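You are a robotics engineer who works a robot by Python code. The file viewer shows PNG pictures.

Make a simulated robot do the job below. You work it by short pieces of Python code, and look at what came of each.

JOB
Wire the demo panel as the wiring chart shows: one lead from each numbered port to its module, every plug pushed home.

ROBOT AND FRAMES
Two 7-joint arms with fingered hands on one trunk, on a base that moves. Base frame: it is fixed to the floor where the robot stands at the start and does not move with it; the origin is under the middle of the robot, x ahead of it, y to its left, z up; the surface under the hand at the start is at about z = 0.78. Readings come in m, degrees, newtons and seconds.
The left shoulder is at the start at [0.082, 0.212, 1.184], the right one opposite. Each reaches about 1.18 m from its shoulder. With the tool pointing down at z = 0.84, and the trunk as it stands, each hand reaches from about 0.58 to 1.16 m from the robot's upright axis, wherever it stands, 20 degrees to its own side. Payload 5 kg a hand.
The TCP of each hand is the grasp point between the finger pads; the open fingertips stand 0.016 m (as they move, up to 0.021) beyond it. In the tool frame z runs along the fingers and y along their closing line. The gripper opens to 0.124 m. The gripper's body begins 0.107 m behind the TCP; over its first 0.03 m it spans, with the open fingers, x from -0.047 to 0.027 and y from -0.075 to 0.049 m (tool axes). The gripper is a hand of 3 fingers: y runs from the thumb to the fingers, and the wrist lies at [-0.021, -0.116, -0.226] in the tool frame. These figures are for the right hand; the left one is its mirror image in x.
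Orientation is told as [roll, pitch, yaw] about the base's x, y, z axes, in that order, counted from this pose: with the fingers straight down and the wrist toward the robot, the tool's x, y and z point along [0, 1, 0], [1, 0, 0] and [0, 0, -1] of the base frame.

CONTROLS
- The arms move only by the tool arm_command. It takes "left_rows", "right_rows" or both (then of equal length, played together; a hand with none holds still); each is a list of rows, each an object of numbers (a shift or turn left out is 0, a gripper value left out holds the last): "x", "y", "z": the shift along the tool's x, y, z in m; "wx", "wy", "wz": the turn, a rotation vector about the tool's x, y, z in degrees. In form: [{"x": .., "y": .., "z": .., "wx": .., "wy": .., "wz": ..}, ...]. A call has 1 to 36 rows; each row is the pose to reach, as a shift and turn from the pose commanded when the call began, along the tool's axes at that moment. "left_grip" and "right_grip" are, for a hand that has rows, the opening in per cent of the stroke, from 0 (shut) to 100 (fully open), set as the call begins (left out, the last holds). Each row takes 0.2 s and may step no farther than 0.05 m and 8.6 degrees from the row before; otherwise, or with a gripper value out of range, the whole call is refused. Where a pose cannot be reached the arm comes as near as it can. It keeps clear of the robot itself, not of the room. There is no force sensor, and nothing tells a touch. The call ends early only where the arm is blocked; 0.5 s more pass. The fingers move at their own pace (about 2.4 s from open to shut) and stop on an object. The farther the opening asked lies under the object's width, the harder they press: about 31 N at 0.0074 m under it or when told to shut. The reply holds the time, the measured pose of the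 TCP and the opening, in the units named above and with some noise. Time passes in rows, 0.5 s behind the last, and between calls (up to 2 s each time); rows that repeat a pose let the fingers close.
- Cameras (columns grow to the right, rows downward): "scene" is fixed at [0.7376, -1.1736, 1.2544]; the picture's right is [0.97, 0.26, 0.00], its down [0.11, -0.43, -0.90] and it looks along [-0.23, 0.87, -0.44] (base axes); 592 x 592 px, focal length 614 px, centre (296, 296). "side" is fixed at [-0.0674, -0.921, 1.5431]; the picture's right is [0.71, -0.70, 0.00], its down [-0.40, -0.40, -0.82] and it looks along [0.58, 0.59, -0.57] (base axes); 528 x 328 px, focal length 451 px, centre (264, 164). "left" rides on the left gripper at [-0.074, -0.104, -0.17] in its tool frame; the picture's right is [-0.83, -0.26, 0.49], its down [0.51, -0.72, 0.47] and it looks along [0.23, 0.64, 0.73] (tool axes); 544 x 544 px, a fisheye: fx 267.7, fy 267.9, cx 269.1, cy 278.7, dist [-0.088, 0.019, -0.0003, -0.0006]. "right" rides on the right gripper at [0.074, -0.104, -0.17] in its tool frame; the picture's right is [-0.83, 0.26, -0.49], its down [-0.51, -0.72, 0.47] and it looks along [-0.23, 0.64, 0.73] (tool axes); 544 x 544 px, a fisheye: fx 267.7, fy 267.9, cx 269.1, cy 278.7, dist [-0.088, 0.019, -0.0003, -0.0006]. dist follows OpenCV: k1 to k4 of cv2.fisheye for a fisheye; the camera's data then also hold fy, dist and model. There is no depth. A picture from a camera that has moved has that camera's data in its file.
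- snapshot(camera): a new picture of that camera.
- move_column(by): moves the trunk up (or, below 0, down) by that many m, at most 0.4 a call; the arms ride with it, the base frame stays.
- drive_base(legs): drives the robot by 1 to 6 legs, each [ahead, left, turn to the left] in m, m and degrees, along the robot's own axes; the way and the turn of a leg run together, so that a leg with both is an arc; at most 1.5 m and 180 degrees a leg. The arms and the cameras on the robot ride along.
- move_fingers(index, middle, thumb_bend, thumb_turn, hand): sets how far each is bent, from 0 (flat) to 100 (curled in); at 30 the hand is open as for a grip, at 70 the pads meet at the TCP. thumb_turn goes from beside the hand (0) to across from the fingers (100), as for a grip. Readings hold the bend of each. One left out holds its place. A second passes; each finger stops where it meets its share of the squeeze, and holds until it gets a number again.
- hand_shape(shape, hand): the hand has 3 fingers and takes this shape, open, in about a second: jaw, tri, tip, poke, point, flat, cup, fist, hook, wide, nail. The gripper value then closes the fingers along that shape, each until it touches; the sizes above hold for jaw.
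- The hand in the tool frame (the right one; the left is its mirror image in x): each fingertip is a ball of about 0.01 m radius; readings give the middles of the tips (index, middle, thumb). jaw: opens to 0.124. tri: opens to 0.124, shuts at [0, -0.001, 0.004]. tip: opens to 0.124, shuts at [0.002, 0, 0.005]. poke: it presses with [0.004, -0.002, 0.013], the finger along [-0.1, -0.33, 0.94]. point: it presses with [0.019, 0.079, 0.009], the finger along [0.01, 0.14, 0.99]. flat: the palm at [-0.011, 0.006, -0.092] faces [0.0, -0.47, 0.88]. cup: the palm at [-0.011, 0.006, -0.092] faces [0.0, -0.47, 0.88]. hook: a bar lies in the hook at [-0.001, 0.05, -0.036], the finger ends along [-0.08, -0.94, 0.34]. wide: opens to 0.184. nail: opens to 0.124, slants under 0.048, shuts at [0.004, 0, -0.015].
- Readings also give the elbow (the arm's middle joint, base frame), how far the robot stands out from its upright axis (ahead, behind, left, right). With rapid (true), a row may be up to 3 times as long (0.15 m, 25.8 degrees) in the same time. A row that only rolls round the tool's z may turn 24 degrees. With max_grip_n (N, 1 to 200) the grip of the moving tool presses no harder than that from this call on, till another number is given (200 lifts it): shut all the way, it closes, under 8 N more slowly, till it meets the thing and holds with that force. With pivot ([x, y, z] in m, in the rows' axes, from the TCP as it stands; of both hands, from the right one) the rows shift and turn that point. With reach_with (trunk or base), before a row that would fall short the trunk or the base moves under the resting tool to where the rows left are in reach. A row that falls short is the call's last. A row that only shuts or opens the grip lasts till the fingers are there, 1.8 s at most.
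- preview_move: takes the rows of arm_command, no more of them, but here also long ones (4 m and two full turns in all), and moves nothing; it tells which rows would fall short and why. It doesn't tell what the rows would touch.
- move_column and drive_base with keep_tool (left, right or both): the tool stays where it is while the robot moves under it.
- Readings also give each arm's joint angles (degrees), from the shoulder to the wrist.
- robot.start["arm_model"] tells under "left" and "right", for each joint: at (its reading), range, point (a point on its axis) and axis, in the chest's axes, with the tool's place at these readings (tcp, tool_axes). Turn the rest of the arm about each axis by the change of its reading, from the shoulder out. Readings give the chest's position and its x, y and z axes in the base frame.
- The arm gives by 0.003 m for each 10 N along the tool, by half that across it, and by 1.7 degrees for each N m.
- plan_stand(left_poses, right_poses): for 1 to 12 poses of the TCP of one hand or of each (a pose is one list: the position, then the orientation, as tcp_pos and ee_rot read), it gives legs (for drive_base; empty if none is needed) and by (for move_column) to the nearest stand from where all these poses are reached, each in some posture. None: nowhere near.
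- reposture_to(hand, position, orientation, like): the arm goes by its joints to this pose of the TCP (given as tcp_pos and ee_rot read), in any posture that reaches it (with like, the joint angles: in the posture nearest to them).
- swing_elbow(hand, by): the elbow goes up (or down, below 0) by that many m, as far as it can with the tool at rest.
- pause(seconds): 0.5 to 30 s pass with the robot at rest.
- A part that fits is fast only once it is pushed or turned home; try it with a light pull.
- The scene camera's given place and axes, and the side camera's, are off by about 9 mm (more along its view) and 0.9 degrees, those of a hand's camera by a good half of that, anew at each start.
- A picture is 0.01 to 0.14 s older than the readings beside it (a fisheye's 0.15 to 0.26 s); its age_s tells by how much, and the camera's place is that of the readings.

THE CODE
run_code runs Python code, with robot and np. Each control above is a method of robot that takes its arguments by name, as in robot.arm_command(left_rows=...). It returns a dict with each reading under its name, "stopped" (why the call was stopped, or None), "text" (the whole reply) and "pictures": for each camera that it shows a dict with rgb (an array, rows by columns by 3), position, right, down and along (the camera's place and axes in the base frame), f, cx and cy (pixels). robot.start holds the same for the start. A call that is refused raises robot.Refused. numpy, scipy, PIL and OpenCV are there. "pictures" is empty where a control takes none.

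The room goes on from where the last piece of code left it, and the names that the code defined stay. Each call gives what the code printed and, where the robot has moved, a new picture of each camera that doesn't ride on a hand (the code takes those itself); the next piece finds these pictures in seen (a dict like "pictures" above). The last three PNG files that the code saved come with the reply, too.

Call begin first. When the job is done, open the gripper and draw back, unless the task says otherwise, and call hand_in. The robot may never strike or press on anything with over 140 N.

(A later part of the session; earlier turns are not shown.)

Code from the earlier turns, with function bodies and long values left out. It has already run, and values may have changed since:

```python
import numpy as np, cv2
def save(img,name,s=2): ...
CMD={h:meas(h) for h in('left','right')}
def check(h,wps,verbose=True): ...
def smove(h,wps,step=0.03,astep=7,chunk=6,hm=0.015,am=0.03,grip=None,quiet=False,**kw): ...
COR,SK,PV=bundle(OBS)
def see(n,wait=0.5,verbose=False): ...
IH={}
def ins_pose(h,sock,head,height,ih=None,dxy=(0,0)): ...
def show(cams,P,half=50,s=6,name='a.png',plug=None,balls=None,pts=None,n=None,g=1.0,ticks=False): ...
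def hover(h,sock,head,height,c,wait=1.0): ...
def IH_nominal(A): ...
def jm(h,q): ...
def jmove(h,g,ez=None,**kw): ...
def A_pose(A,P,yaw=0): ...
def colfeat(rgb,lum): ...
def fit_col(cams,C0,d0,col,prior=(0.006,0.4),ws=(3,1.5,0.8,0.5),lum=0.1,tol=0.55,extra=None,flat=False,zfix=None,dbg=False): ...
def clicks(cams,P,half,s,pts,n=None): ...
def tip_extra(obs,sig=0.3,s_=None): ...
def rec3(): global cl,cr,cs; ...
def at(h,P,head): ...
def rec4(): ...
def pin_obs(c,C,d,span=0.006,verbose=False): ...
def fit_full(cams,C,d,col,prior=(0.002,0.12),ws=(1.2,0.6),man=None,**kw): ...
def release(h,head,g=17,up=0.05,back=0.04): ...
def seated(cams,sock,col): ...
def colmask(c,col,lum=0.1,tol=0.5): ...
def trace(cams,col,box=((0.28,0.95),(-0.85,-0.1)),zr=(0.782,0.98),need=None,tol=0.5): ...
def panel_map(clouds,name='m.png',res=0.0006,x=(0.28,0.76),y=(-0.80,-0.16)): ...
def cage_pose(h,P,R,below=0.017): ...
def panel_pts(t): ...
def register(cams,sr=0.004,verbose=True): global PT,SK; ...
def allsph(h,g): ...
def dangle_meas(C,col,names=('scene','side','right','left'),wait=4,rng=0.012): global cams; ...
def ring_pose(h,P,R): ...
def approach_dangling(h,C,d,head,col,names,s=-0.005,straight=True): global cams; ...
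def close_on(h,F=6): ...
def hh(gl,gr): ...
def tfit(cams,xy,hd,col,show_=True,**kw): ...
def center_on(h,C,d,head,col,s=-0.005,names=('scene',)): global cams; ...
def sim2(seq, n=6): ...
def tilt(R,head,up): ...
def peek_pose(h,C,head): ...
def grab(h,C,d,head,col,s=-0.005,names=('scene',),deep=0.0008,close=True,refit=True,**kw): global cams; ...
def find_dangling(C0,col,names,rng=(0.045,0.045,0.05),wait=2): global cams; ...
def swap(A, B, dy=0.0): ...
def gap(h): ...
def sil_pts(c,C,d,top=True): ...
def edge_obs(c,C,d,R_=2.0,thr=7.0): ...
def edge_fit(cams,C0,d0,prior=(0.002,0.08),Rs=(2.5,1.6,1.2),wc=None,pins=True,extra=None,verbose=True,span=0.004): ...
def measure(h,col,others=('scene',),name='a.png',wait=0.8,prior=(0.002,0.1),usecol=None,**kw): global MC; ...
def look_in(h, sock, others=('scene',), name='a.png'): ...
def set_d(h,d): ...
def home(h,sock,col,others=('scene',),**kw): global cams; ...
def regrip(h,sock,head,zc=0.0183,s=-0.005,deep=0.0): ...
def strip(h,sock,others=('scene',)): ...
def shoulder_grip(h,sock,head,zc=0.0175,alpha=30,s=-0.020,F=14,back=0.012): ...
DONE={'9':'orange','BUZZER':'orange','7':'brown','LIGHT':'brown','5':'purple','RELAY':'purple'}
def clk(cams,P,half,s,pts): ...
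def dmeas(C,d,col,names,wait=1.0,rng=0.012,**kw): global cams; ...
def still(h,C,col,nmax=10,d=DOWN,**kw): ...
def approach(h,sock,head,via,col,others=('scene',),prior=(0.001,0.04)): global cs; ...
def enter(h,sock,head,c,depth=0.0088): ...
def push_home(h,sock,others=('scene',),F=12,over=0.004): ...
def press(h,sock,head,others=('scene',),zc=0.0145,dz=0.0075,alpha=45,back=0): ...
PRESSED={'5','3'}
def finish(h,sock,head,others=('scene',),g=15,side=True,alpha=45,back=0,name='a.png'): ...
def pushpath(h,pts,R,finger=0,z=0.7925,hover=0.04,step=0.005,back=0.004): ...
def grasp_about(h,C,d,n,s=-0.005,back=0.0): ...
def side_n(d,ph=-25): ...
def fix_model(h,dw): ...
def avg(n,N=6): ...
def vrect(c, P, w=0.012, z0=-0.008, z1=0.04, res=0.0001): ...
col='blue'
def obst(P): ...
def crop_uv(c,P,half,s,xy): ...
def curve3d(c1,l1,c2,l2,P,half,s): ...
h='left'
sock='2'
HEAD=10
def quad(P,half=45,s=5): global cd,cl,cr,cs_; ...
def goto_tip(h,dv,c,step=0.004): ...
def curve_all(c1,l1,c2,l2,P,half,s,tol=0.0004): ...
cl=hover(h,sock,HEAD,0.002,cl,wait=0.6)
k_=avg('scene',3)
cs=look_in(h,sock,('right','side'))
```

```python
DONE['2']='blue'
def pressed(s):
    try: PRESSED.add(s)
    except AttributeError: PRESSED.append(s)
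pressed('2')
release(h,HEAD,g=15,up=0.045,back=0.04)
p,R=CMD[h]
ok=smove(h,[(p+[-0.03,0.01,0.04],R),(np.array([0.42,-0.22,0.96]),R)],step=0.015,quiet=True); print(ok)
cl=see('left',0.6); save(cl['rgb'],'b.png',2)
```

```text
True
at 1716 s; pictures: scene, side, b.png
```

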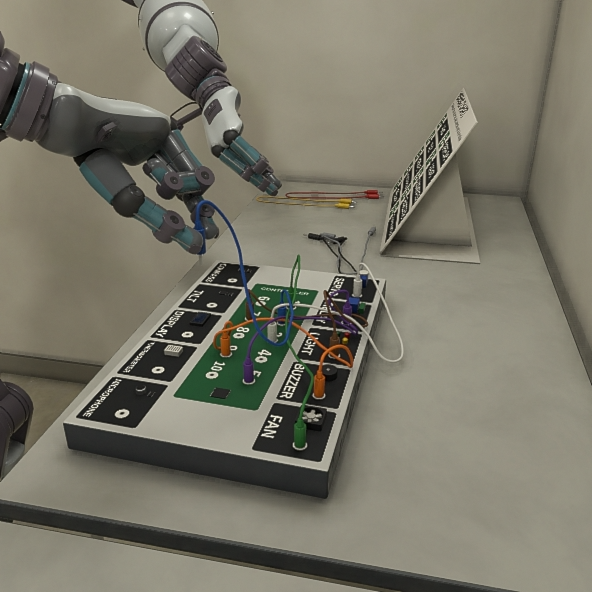

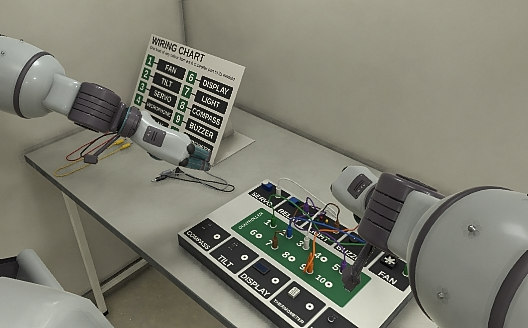

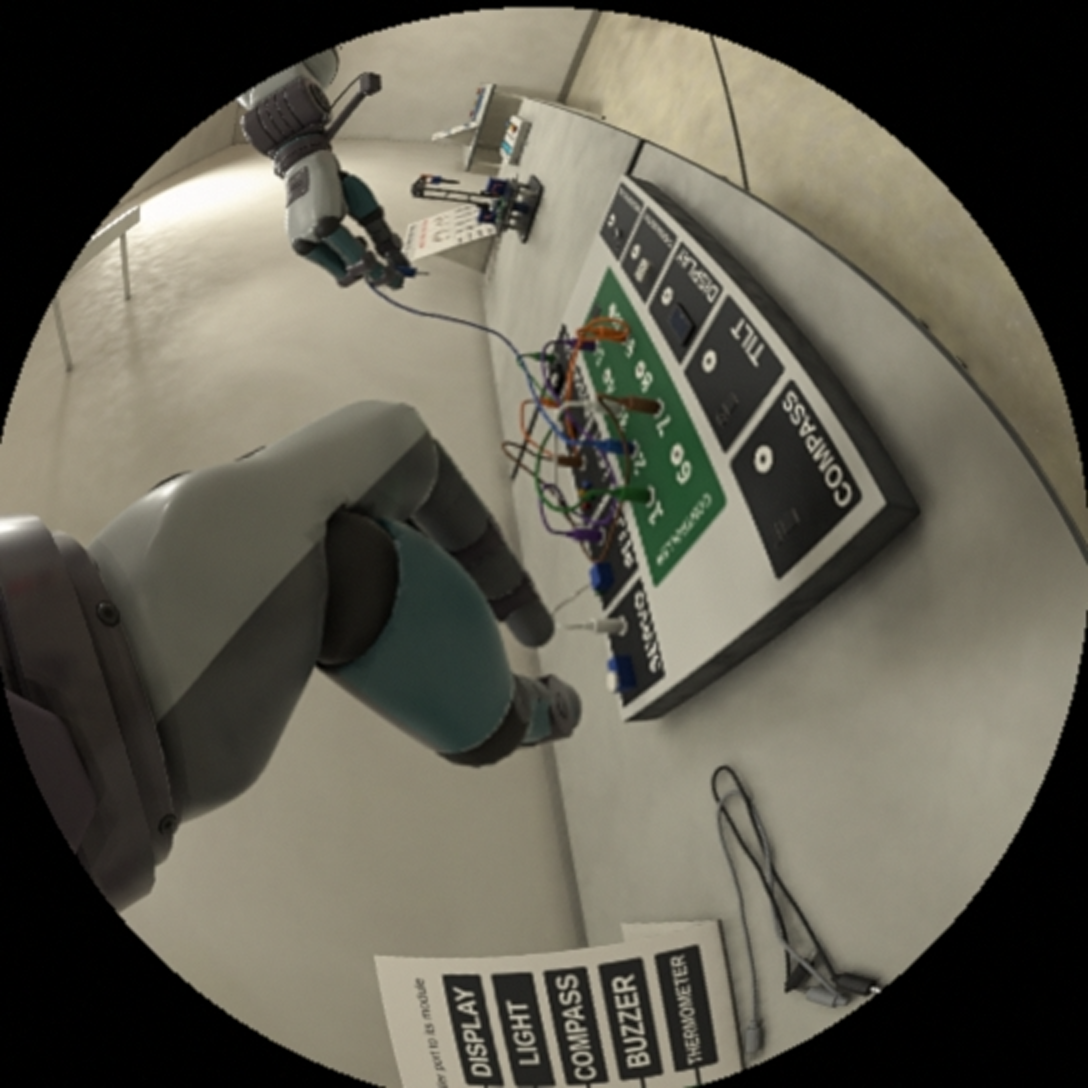

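```python
h='right'; sock='TILT'
p,R=CMD['left']; smove('left',[(np.array([0.44,-0.17,0.94]),R)],step=0.02,quiet=True)
measure(h,col,('scene','left'),name='b.png')
via=[[0.56,-0.55,1.08],[0.64,-0.45,1.06],[0.64,-0.43,0.99],[0.52,-0.42,0.99],[0.41,-0.41,0.93]]
for HEAD in (-15,-10,0,10):
    wp=[at(h,P,HEAD) for P in via]+[ins_pose(h,sock,HEAD,-0.012)]
    r=check(h,wp,verbose=False); print(HEAD,r,jm(h,r['q']))
```

```text
edges [('ri', 12, 4), ('sc', 15, 6), ('le', 12, 4)] pins [('ri', np.float64(0.1)), ('ri', np.float64(-0.0)), ('ri', np.float64(-0.1)), ('sc', np.float64(-0.6)), ('le', np.float64(-0.3)), ('le', np.float64(-0.2)), ('le', np.float64(-0.3))] moved [ 0.1  0.6 -1.3] tip [ 1.1  0.6 -1.3]
IH (array([ 0.0074, -0.0005,  0.0072]), array([ 0.6586, -0.1525,  0.7369])) tip change mm [0.2 0.6 0.4] nr [9, None, 2] d [-0.007  0.007 -1.   ] gap 0.0292
-15 {'hand': (0.015, 'panel'), 'arm': (0.147, 'panel'), 'aa': 0.092, 'ok': True, 'q': array([  90.,   32., -117.,  124.,  -11.,  -61.,   48.])} 20.0
-10 {'hand': (0.015, 'panel'), 'arm': (0.141, 'mini'), 'aa': 0.094, 'ok': True, 'q': array([  88.,   34., -115.,  123.,  -11.,  -54.,   43.])} 21.0
0 {'hand': (0.015, 'panel'), 'arm': (0.108, 'mini'), 'aa': 0.098, 'ok': True, 'q': array([  84.,   39., -109.,  122.,   -8.,  -40.,   31.])} 22.0
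10 {'hand': (0.015, 'panel'), 'arm': (0.093, 'mini'), 'aa': 0.104, 'ok': True, 'q': array([  83.,   42., -105.,  120.,    1.,  -27.,   16.])} 24.0
at 1718 s; pictures: scene, side, b.png
```

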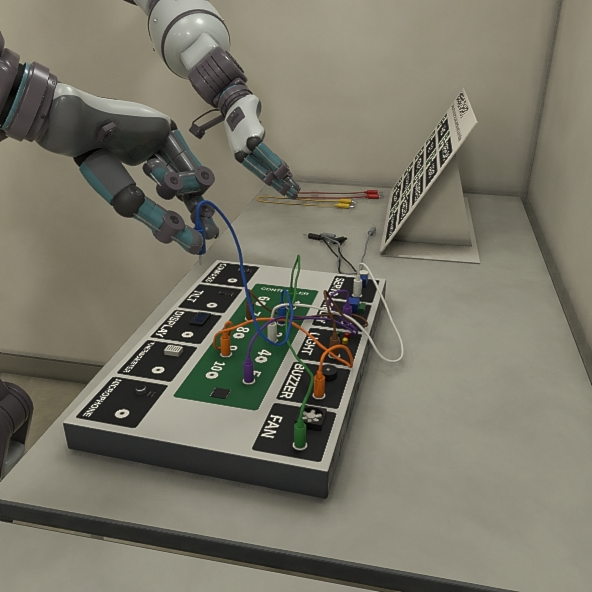

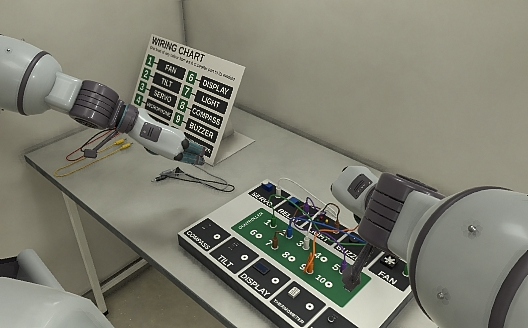

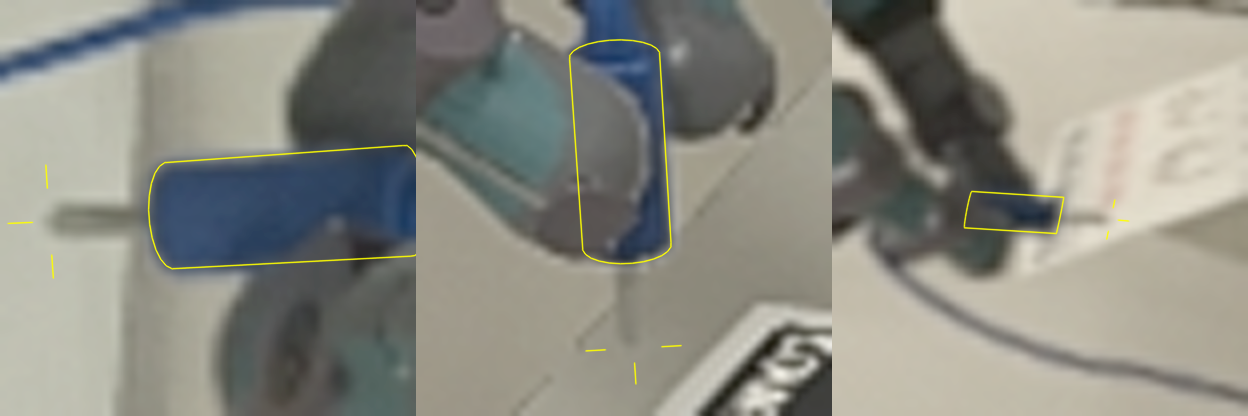

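```python
HEAD=-10
ok=smove(h,[at(h,P,HEAD) for P in via],step=0.018,quiet=True); print(ok,gap(h))
cl=see('left',0.6); cr=see('right',0); save(np.hstack([cl['rgb'],cr['rgb']]),'b.png',1.6)
```

```text
True 0.029199999999999997
at 1728 s; pictures: scene, side, b.png
```

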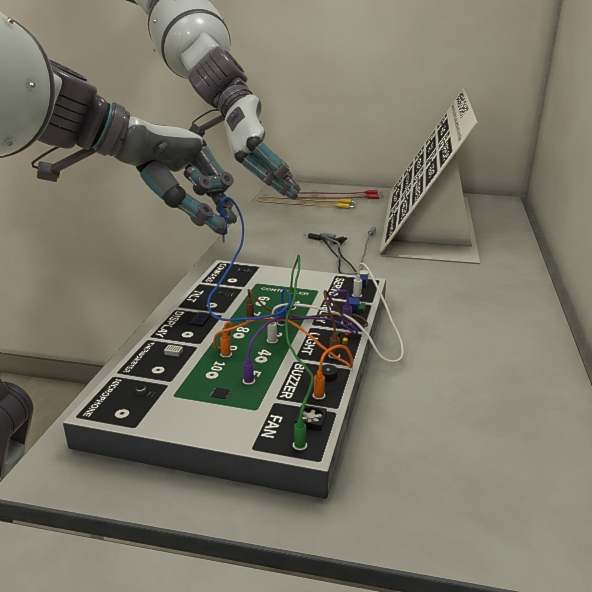

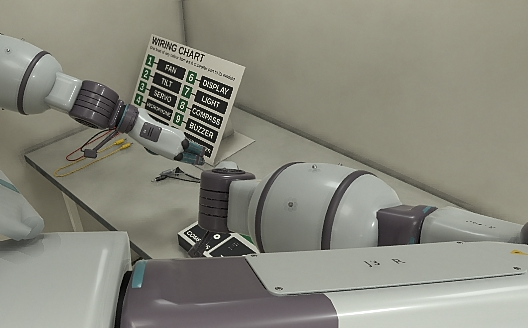

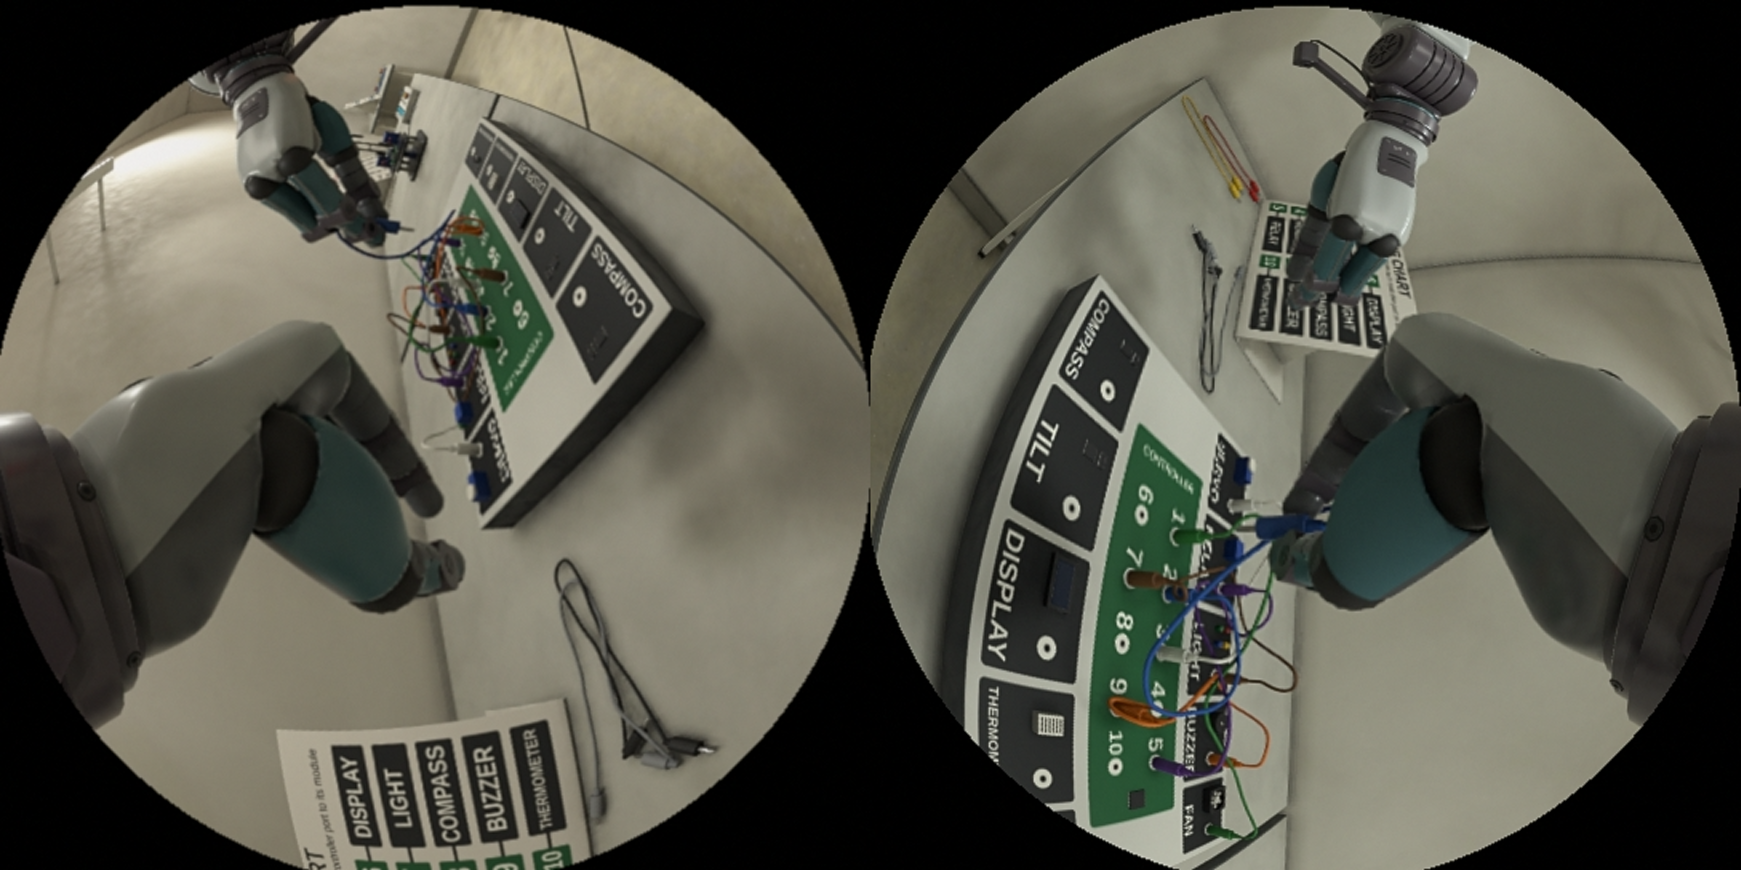

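```python
p,R=CMD['left']; smove('left',[(np.array([0.42,-0.02,0.98]),R)],step=0.03,quiet=True)
via=[[0.46,-0.36,1.02],[0.58,-0.27,1.02],[0.68,-0.25,0.97],[0.72,-0.29,0.94]]
wp=[at(h,P,HEAD) for P in via]; print(check(h,wp,verbose=False))
ok=smove(h,wp,step=0.018,quiet=True); print(ok,gap(h))
cl=see('left',0.6); cr=see('right',0); save(np.hstack([cl['rgb'],cr['rgb']]),'b.png',1.6)
```

```text
{'hand': (0.141, 'chart'), 'arm': (0.201, 'mini'), 'aa': 0.184, 'ok': True, 'q': array([ 107.,   12., -112.,   76.,   30.,  -23.,   26.])}
True 0.029199999999999997
at 1737 s; pictures: scene, side, b.png
```

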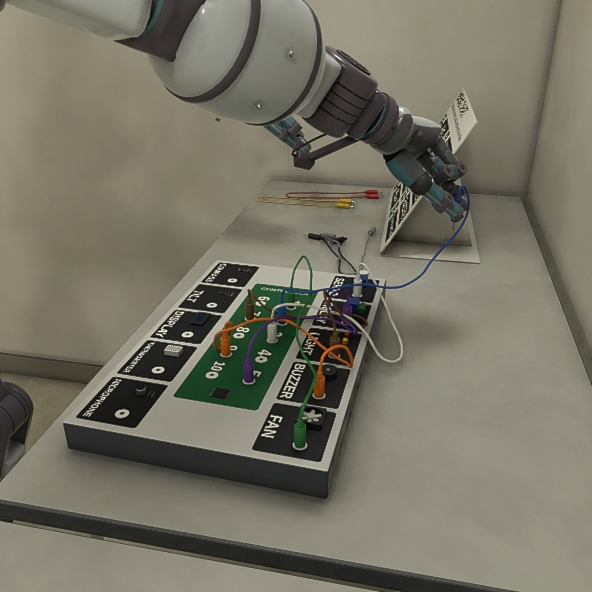

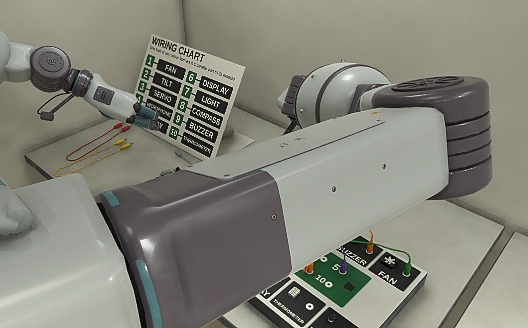

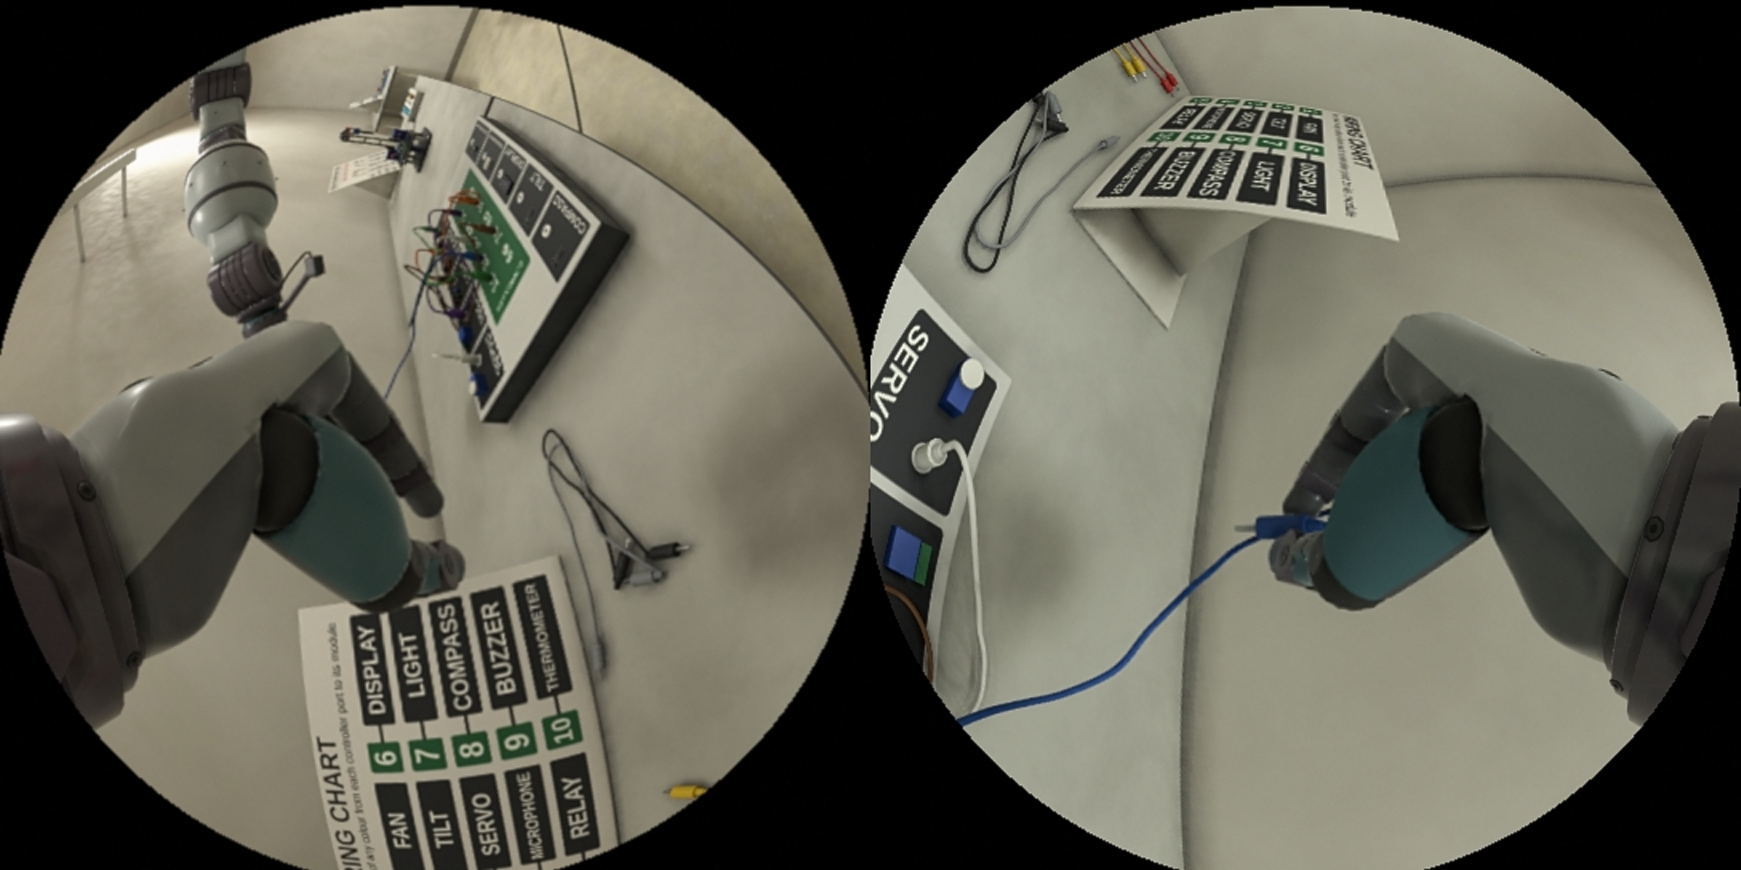

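```python
via=[[0.67,-0.24,0.93],[0.55,-0.26,0.93],[0.46,-0.33,0.94],[0.395,-0.40,0.92]]
wp=[at(h,P,HEAD) for P in via]; print(check(h,wp,verbose=False))
ok=smove(h,wp,step=0.015,quiet=True); print(ok,gap(h))
cl=see('left',0.6); cr=see('right',0); save(np.hstack([cl['rgb'],cr['rgb']]),'b.png',1.6)
```

```text
{'hand': (0.124, 'panel'), 'arm': (0.167, 'mini'), 'aa': 0.134, 'ok': True, 'q': array([  98.,   35., -110.,  130.,    3.,  -57.,   38.])}
True 0.029199999999999997
at 1744 s; pictures: scene, side, b.png
```

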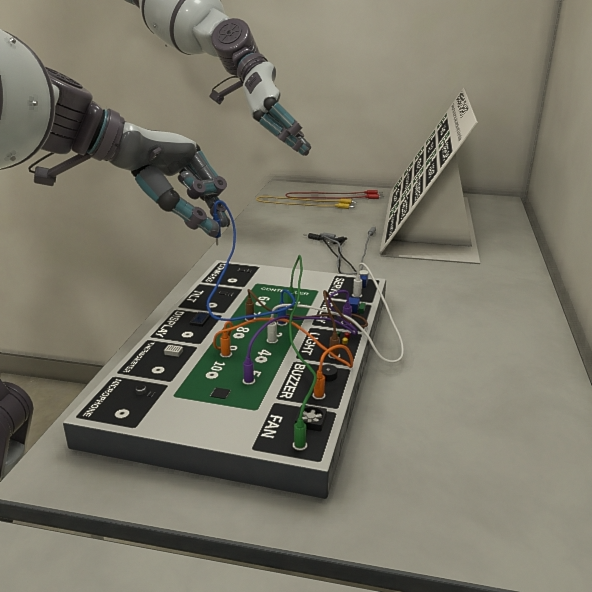

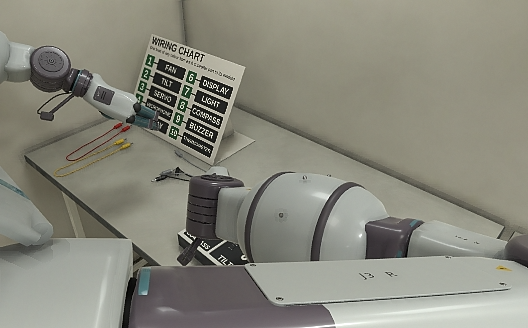

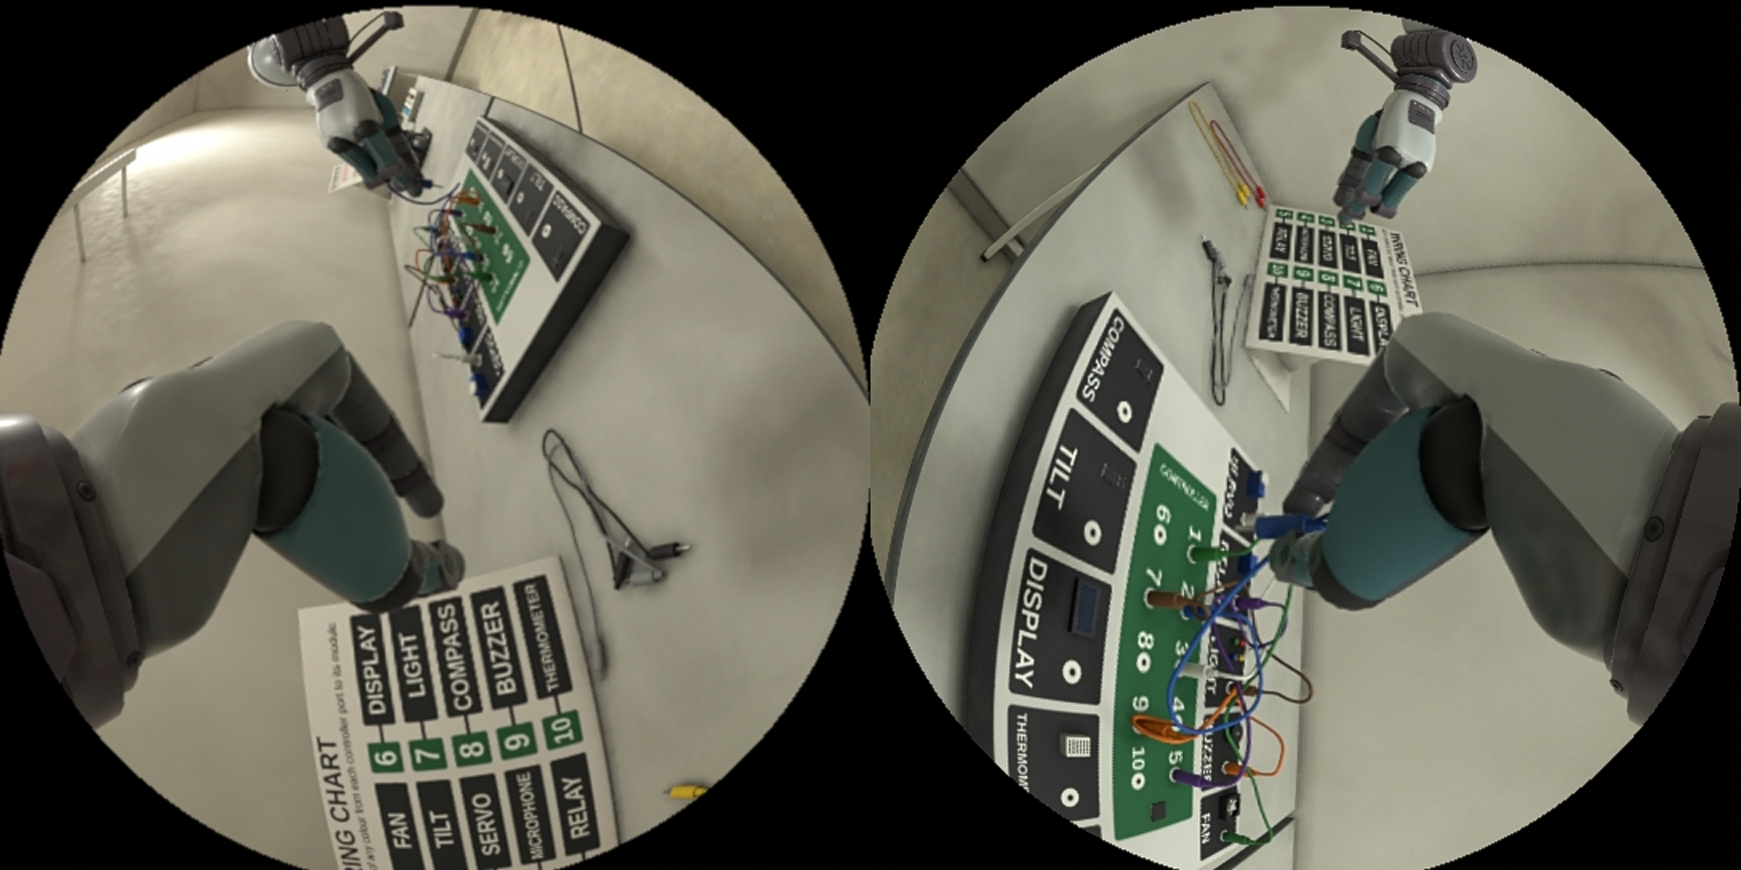

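```python
p,R=CMD['left']; smove('left',[(np.array([0.47,-0.19,0.90]),R)],step=0.025,quiet=True)
IH0=IH[h]
others=('scene','left')
ok=approach(h,sock,HEAD,[[0.386,-0.408,0.87]],col,others); print(ok)
```

```text
edges [('ri', 12, 4), ('sc', 6, 1), ('le', 12, 4)] pins [('ri', np.float64(0.0)), ('ri', np.float64(0.0)), ('sc', np.float64(-0.0)), ('sc', np.float64(0.0)), ('sc', np.float64(-0.0))] moved [-1.1 -0.3  0.3] tip [-1.4 -0.4  0.4]
IH (array([ 0.0079, -0.001 ,  0.0062]), array([ 0.6656, -0.1584,  0.7293])) tip change mm [ 0.6 -0.6 -1.2] nr [5, None, 2] d [-0.008 -0.003 -1.   ] gap 0.0292
tip-sock [ 0.2 -1.4  5.6] d [-0.008 -0.004 -1.   ] w 0.0104 nr 6
tip-sock [-0.8 -0.   2.3] d [-0.001 -0.001 -1.   ] w 0.0104 nr 4
model tip-sock [-0.9 -0.1  2.4] nr 5 gap 0.0292
True
at 1754 s; pictures: scene, side, b.png, a.png
```

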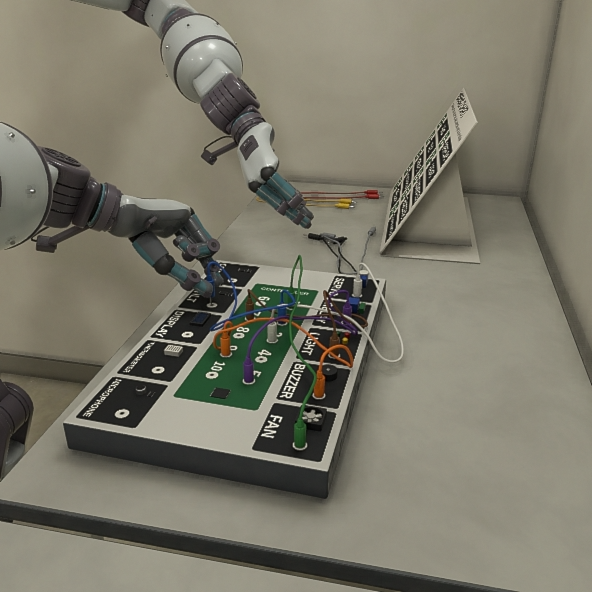

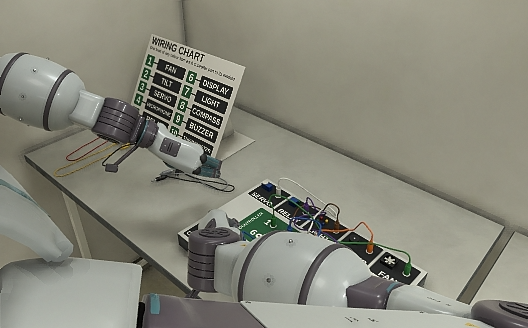

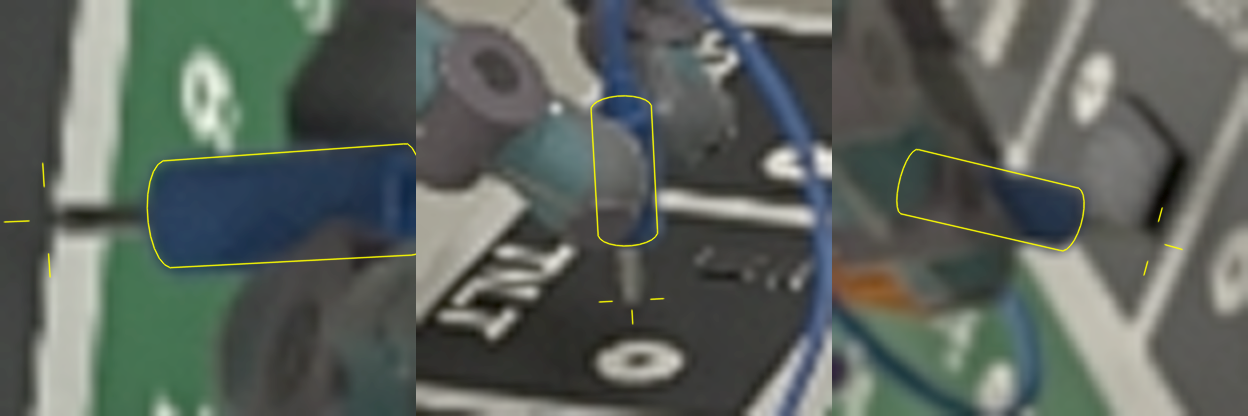

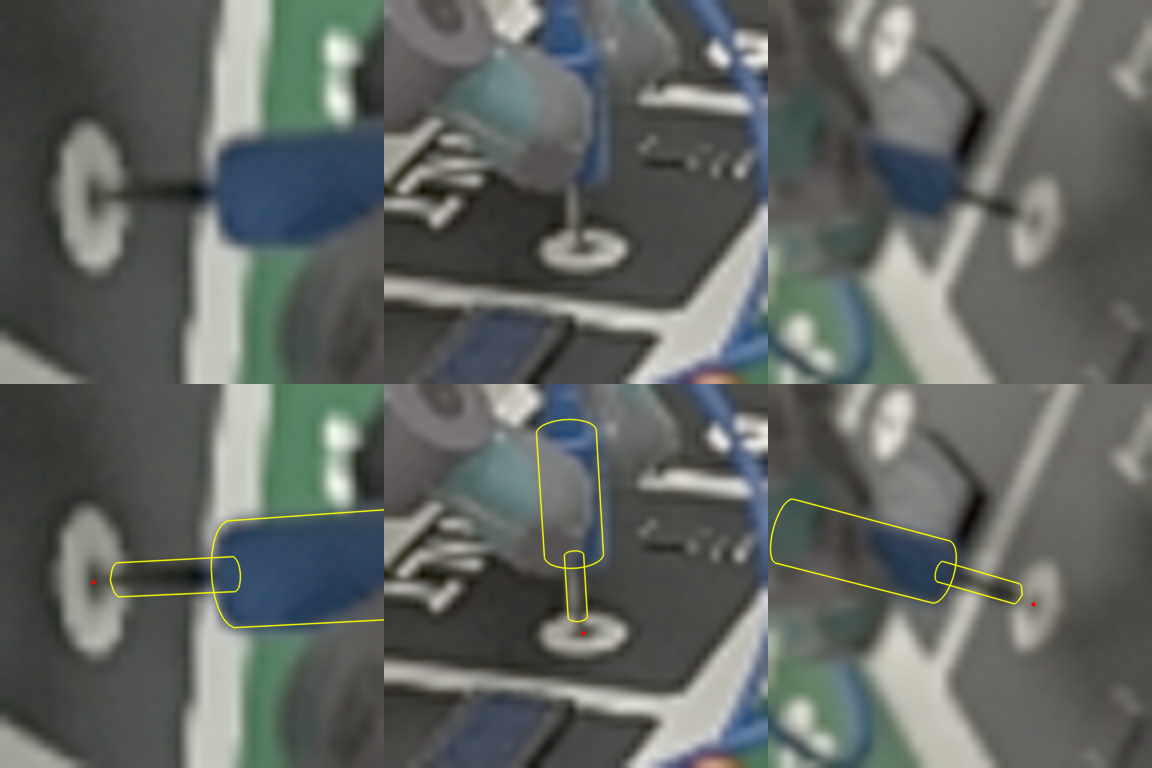

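```python
fix_model(h,np.array([-0.0006,0.0005,0]))
cr=hover(h,sock,HEAD,0.002,cs[0],wait=0.6)
cs=look_in(h,sock,others,name='b.png')
enter(h,sock,HEAD,cs[0]); cs=look_in(h,sock,others)
```

```text
tip-sock [ 0.5 -0.6  2.3] d [-0.001 -0.002 -1.   ] w 0.0104 nr 6
model tip-sock [ 0.4 -0.6  2.3] nr 6 gap 0.0292
model tip-sock [ 0.   1.1 -8.2] nr 3 gap 0.0292
at 1758 s; pictures: scene, side, b.png, a.png
```

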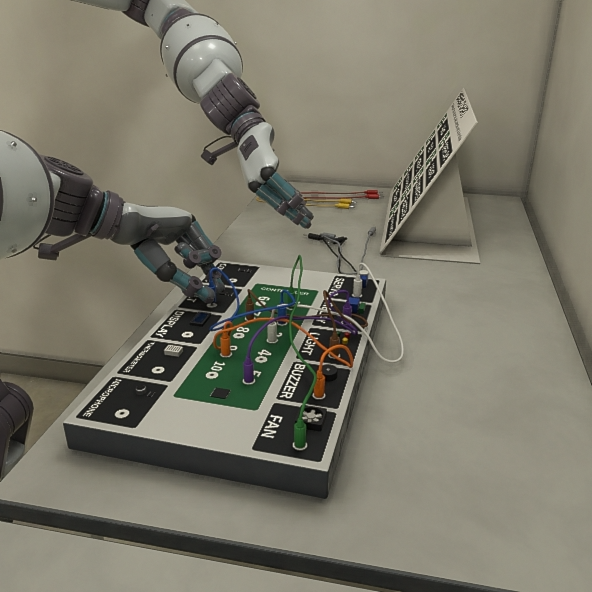

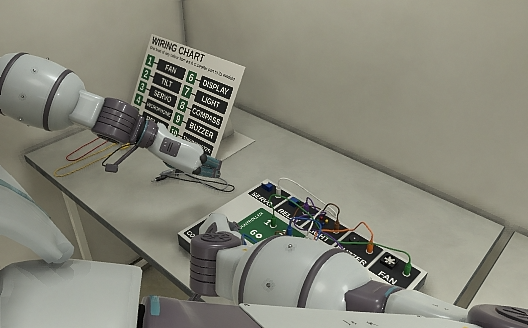

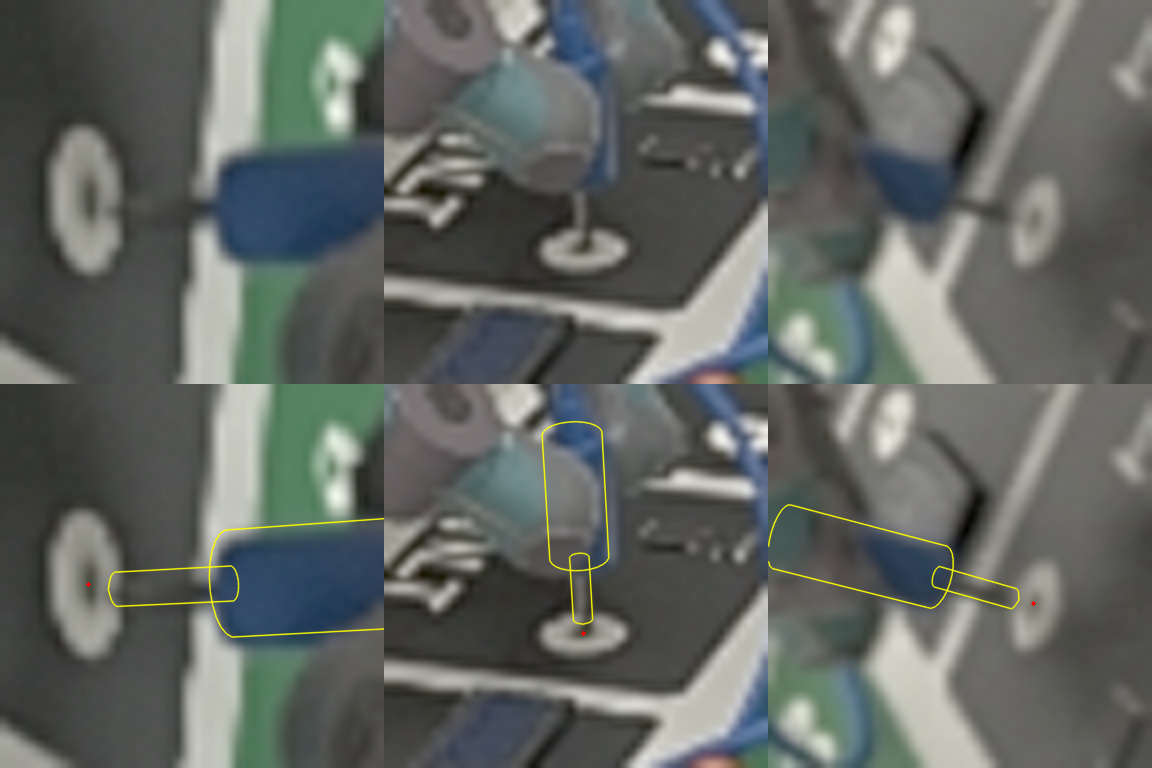

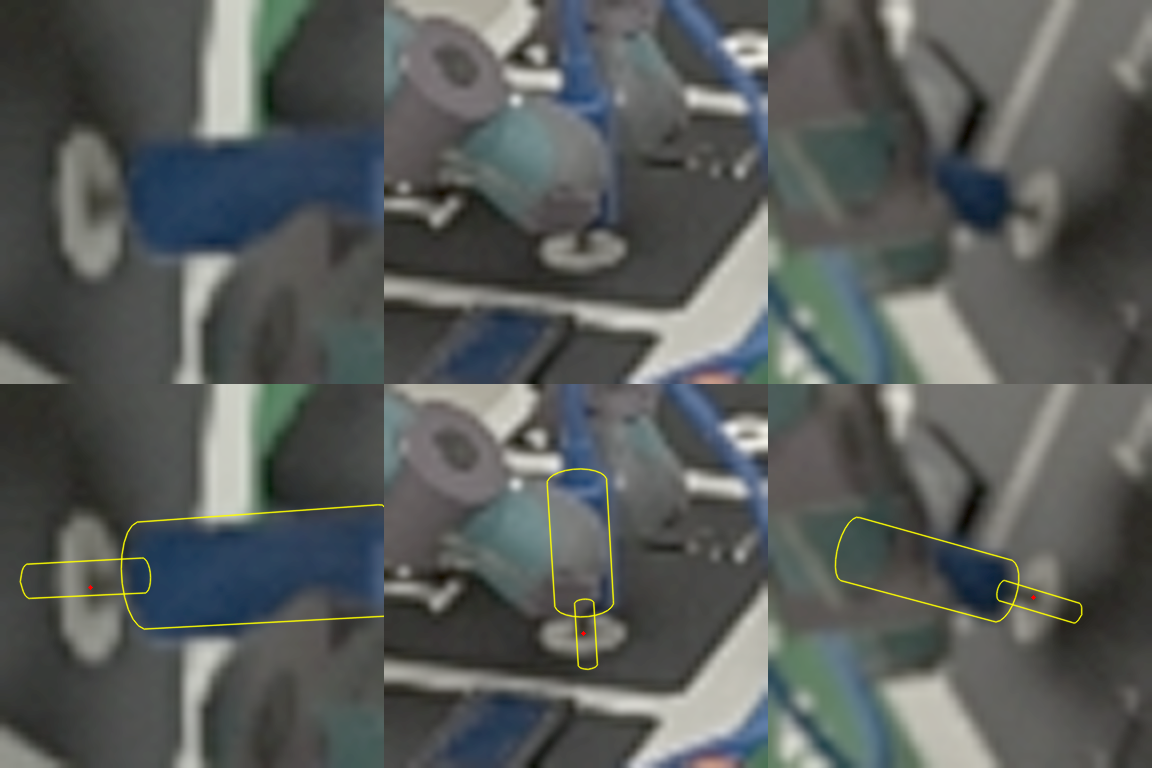

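```python
finish(h,sock,HEAD,others=('left',))
```

```text
model tip [  0.4   0.5 -15. ] cmd-meas z 0.7 [ 0.0029  0.0194  0.0045 -0.0003 -0.0199  0.0026]
shoulder err [0.1 0.3 0.5] 5
gap 0.0179
model tip [ -0.4   0.7 -11.2] cmd-meas z 0.6 [ 0.0043  0.0071  0.0068 -0.0032 -0.0124  0.0045]
  pushed 6.0 lag 6.2
model tip [ -0.6   1.5 -12.7] cmd-meas z -3.9 [ 0.0043  0.0071  0.0068 -0.0038 -0.012   0.0041]
model tip [  0.4   0.3 -10.8] cmd-meas z 1.4 [ 0.0025  0.0191  0.0046 -0.0001 -0.0207  0.003 ]
at 1774 s; pictures: scene, side, a.png
```

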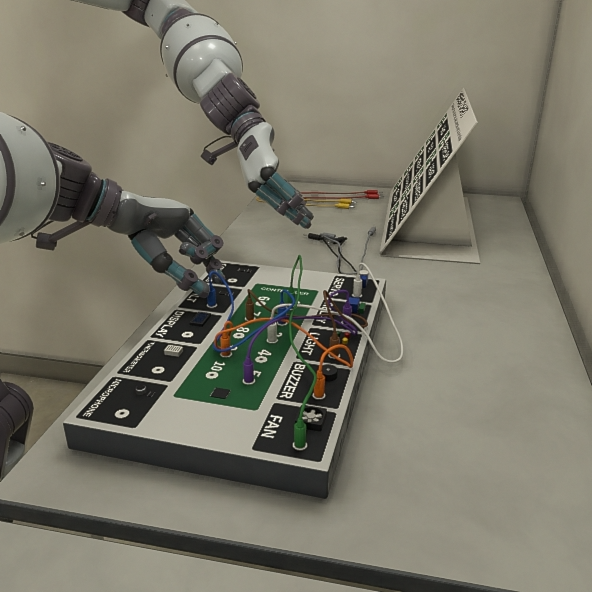

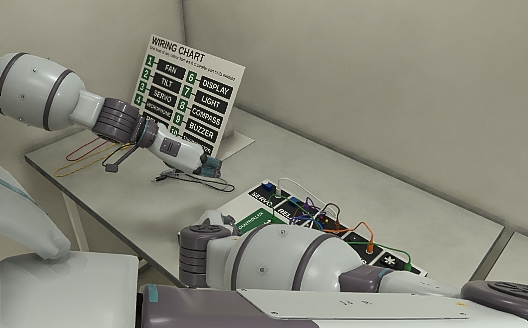

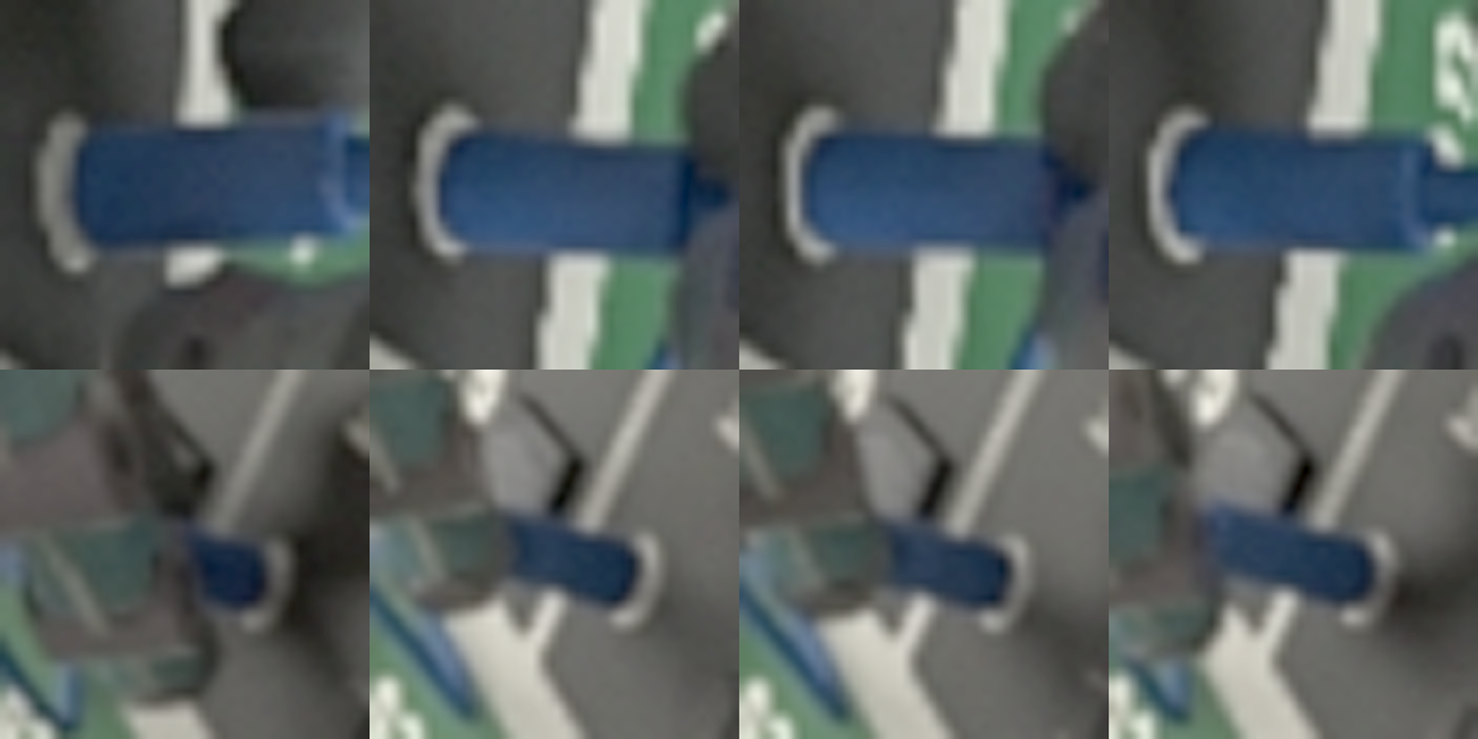

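```python
DONE['TILT']='blue'; pressed('TILT')
release(h,HEAD,g=15,up=0.045,back=0.04)
p,R=CMD[h]
ok=smove(h,[(p+[0,-0.01,0.05],R),(np.array([0.46,-0.56,1.0]),R)],step=0.02,quiet=True); print(ok)
p,R=CMD['left']; smove('left',[(np.array([0.50,-0.30,1.0]),R)],step=0.025,quiet=True)
cl=see('left',0.6); cr=see('right',0); cs_=see('scene',0); cd=see('side',0)
show([cl,cr,cs_,cd],np.array([0.47,-0.51,0.84]),half=100,s=3.5,n=2,pts=[SK[k] for k in ('4','8','10','6','DISPLAY')],g=0.8)
```

```text
True
at 1783 s; pictures: scene, side, a.png
```

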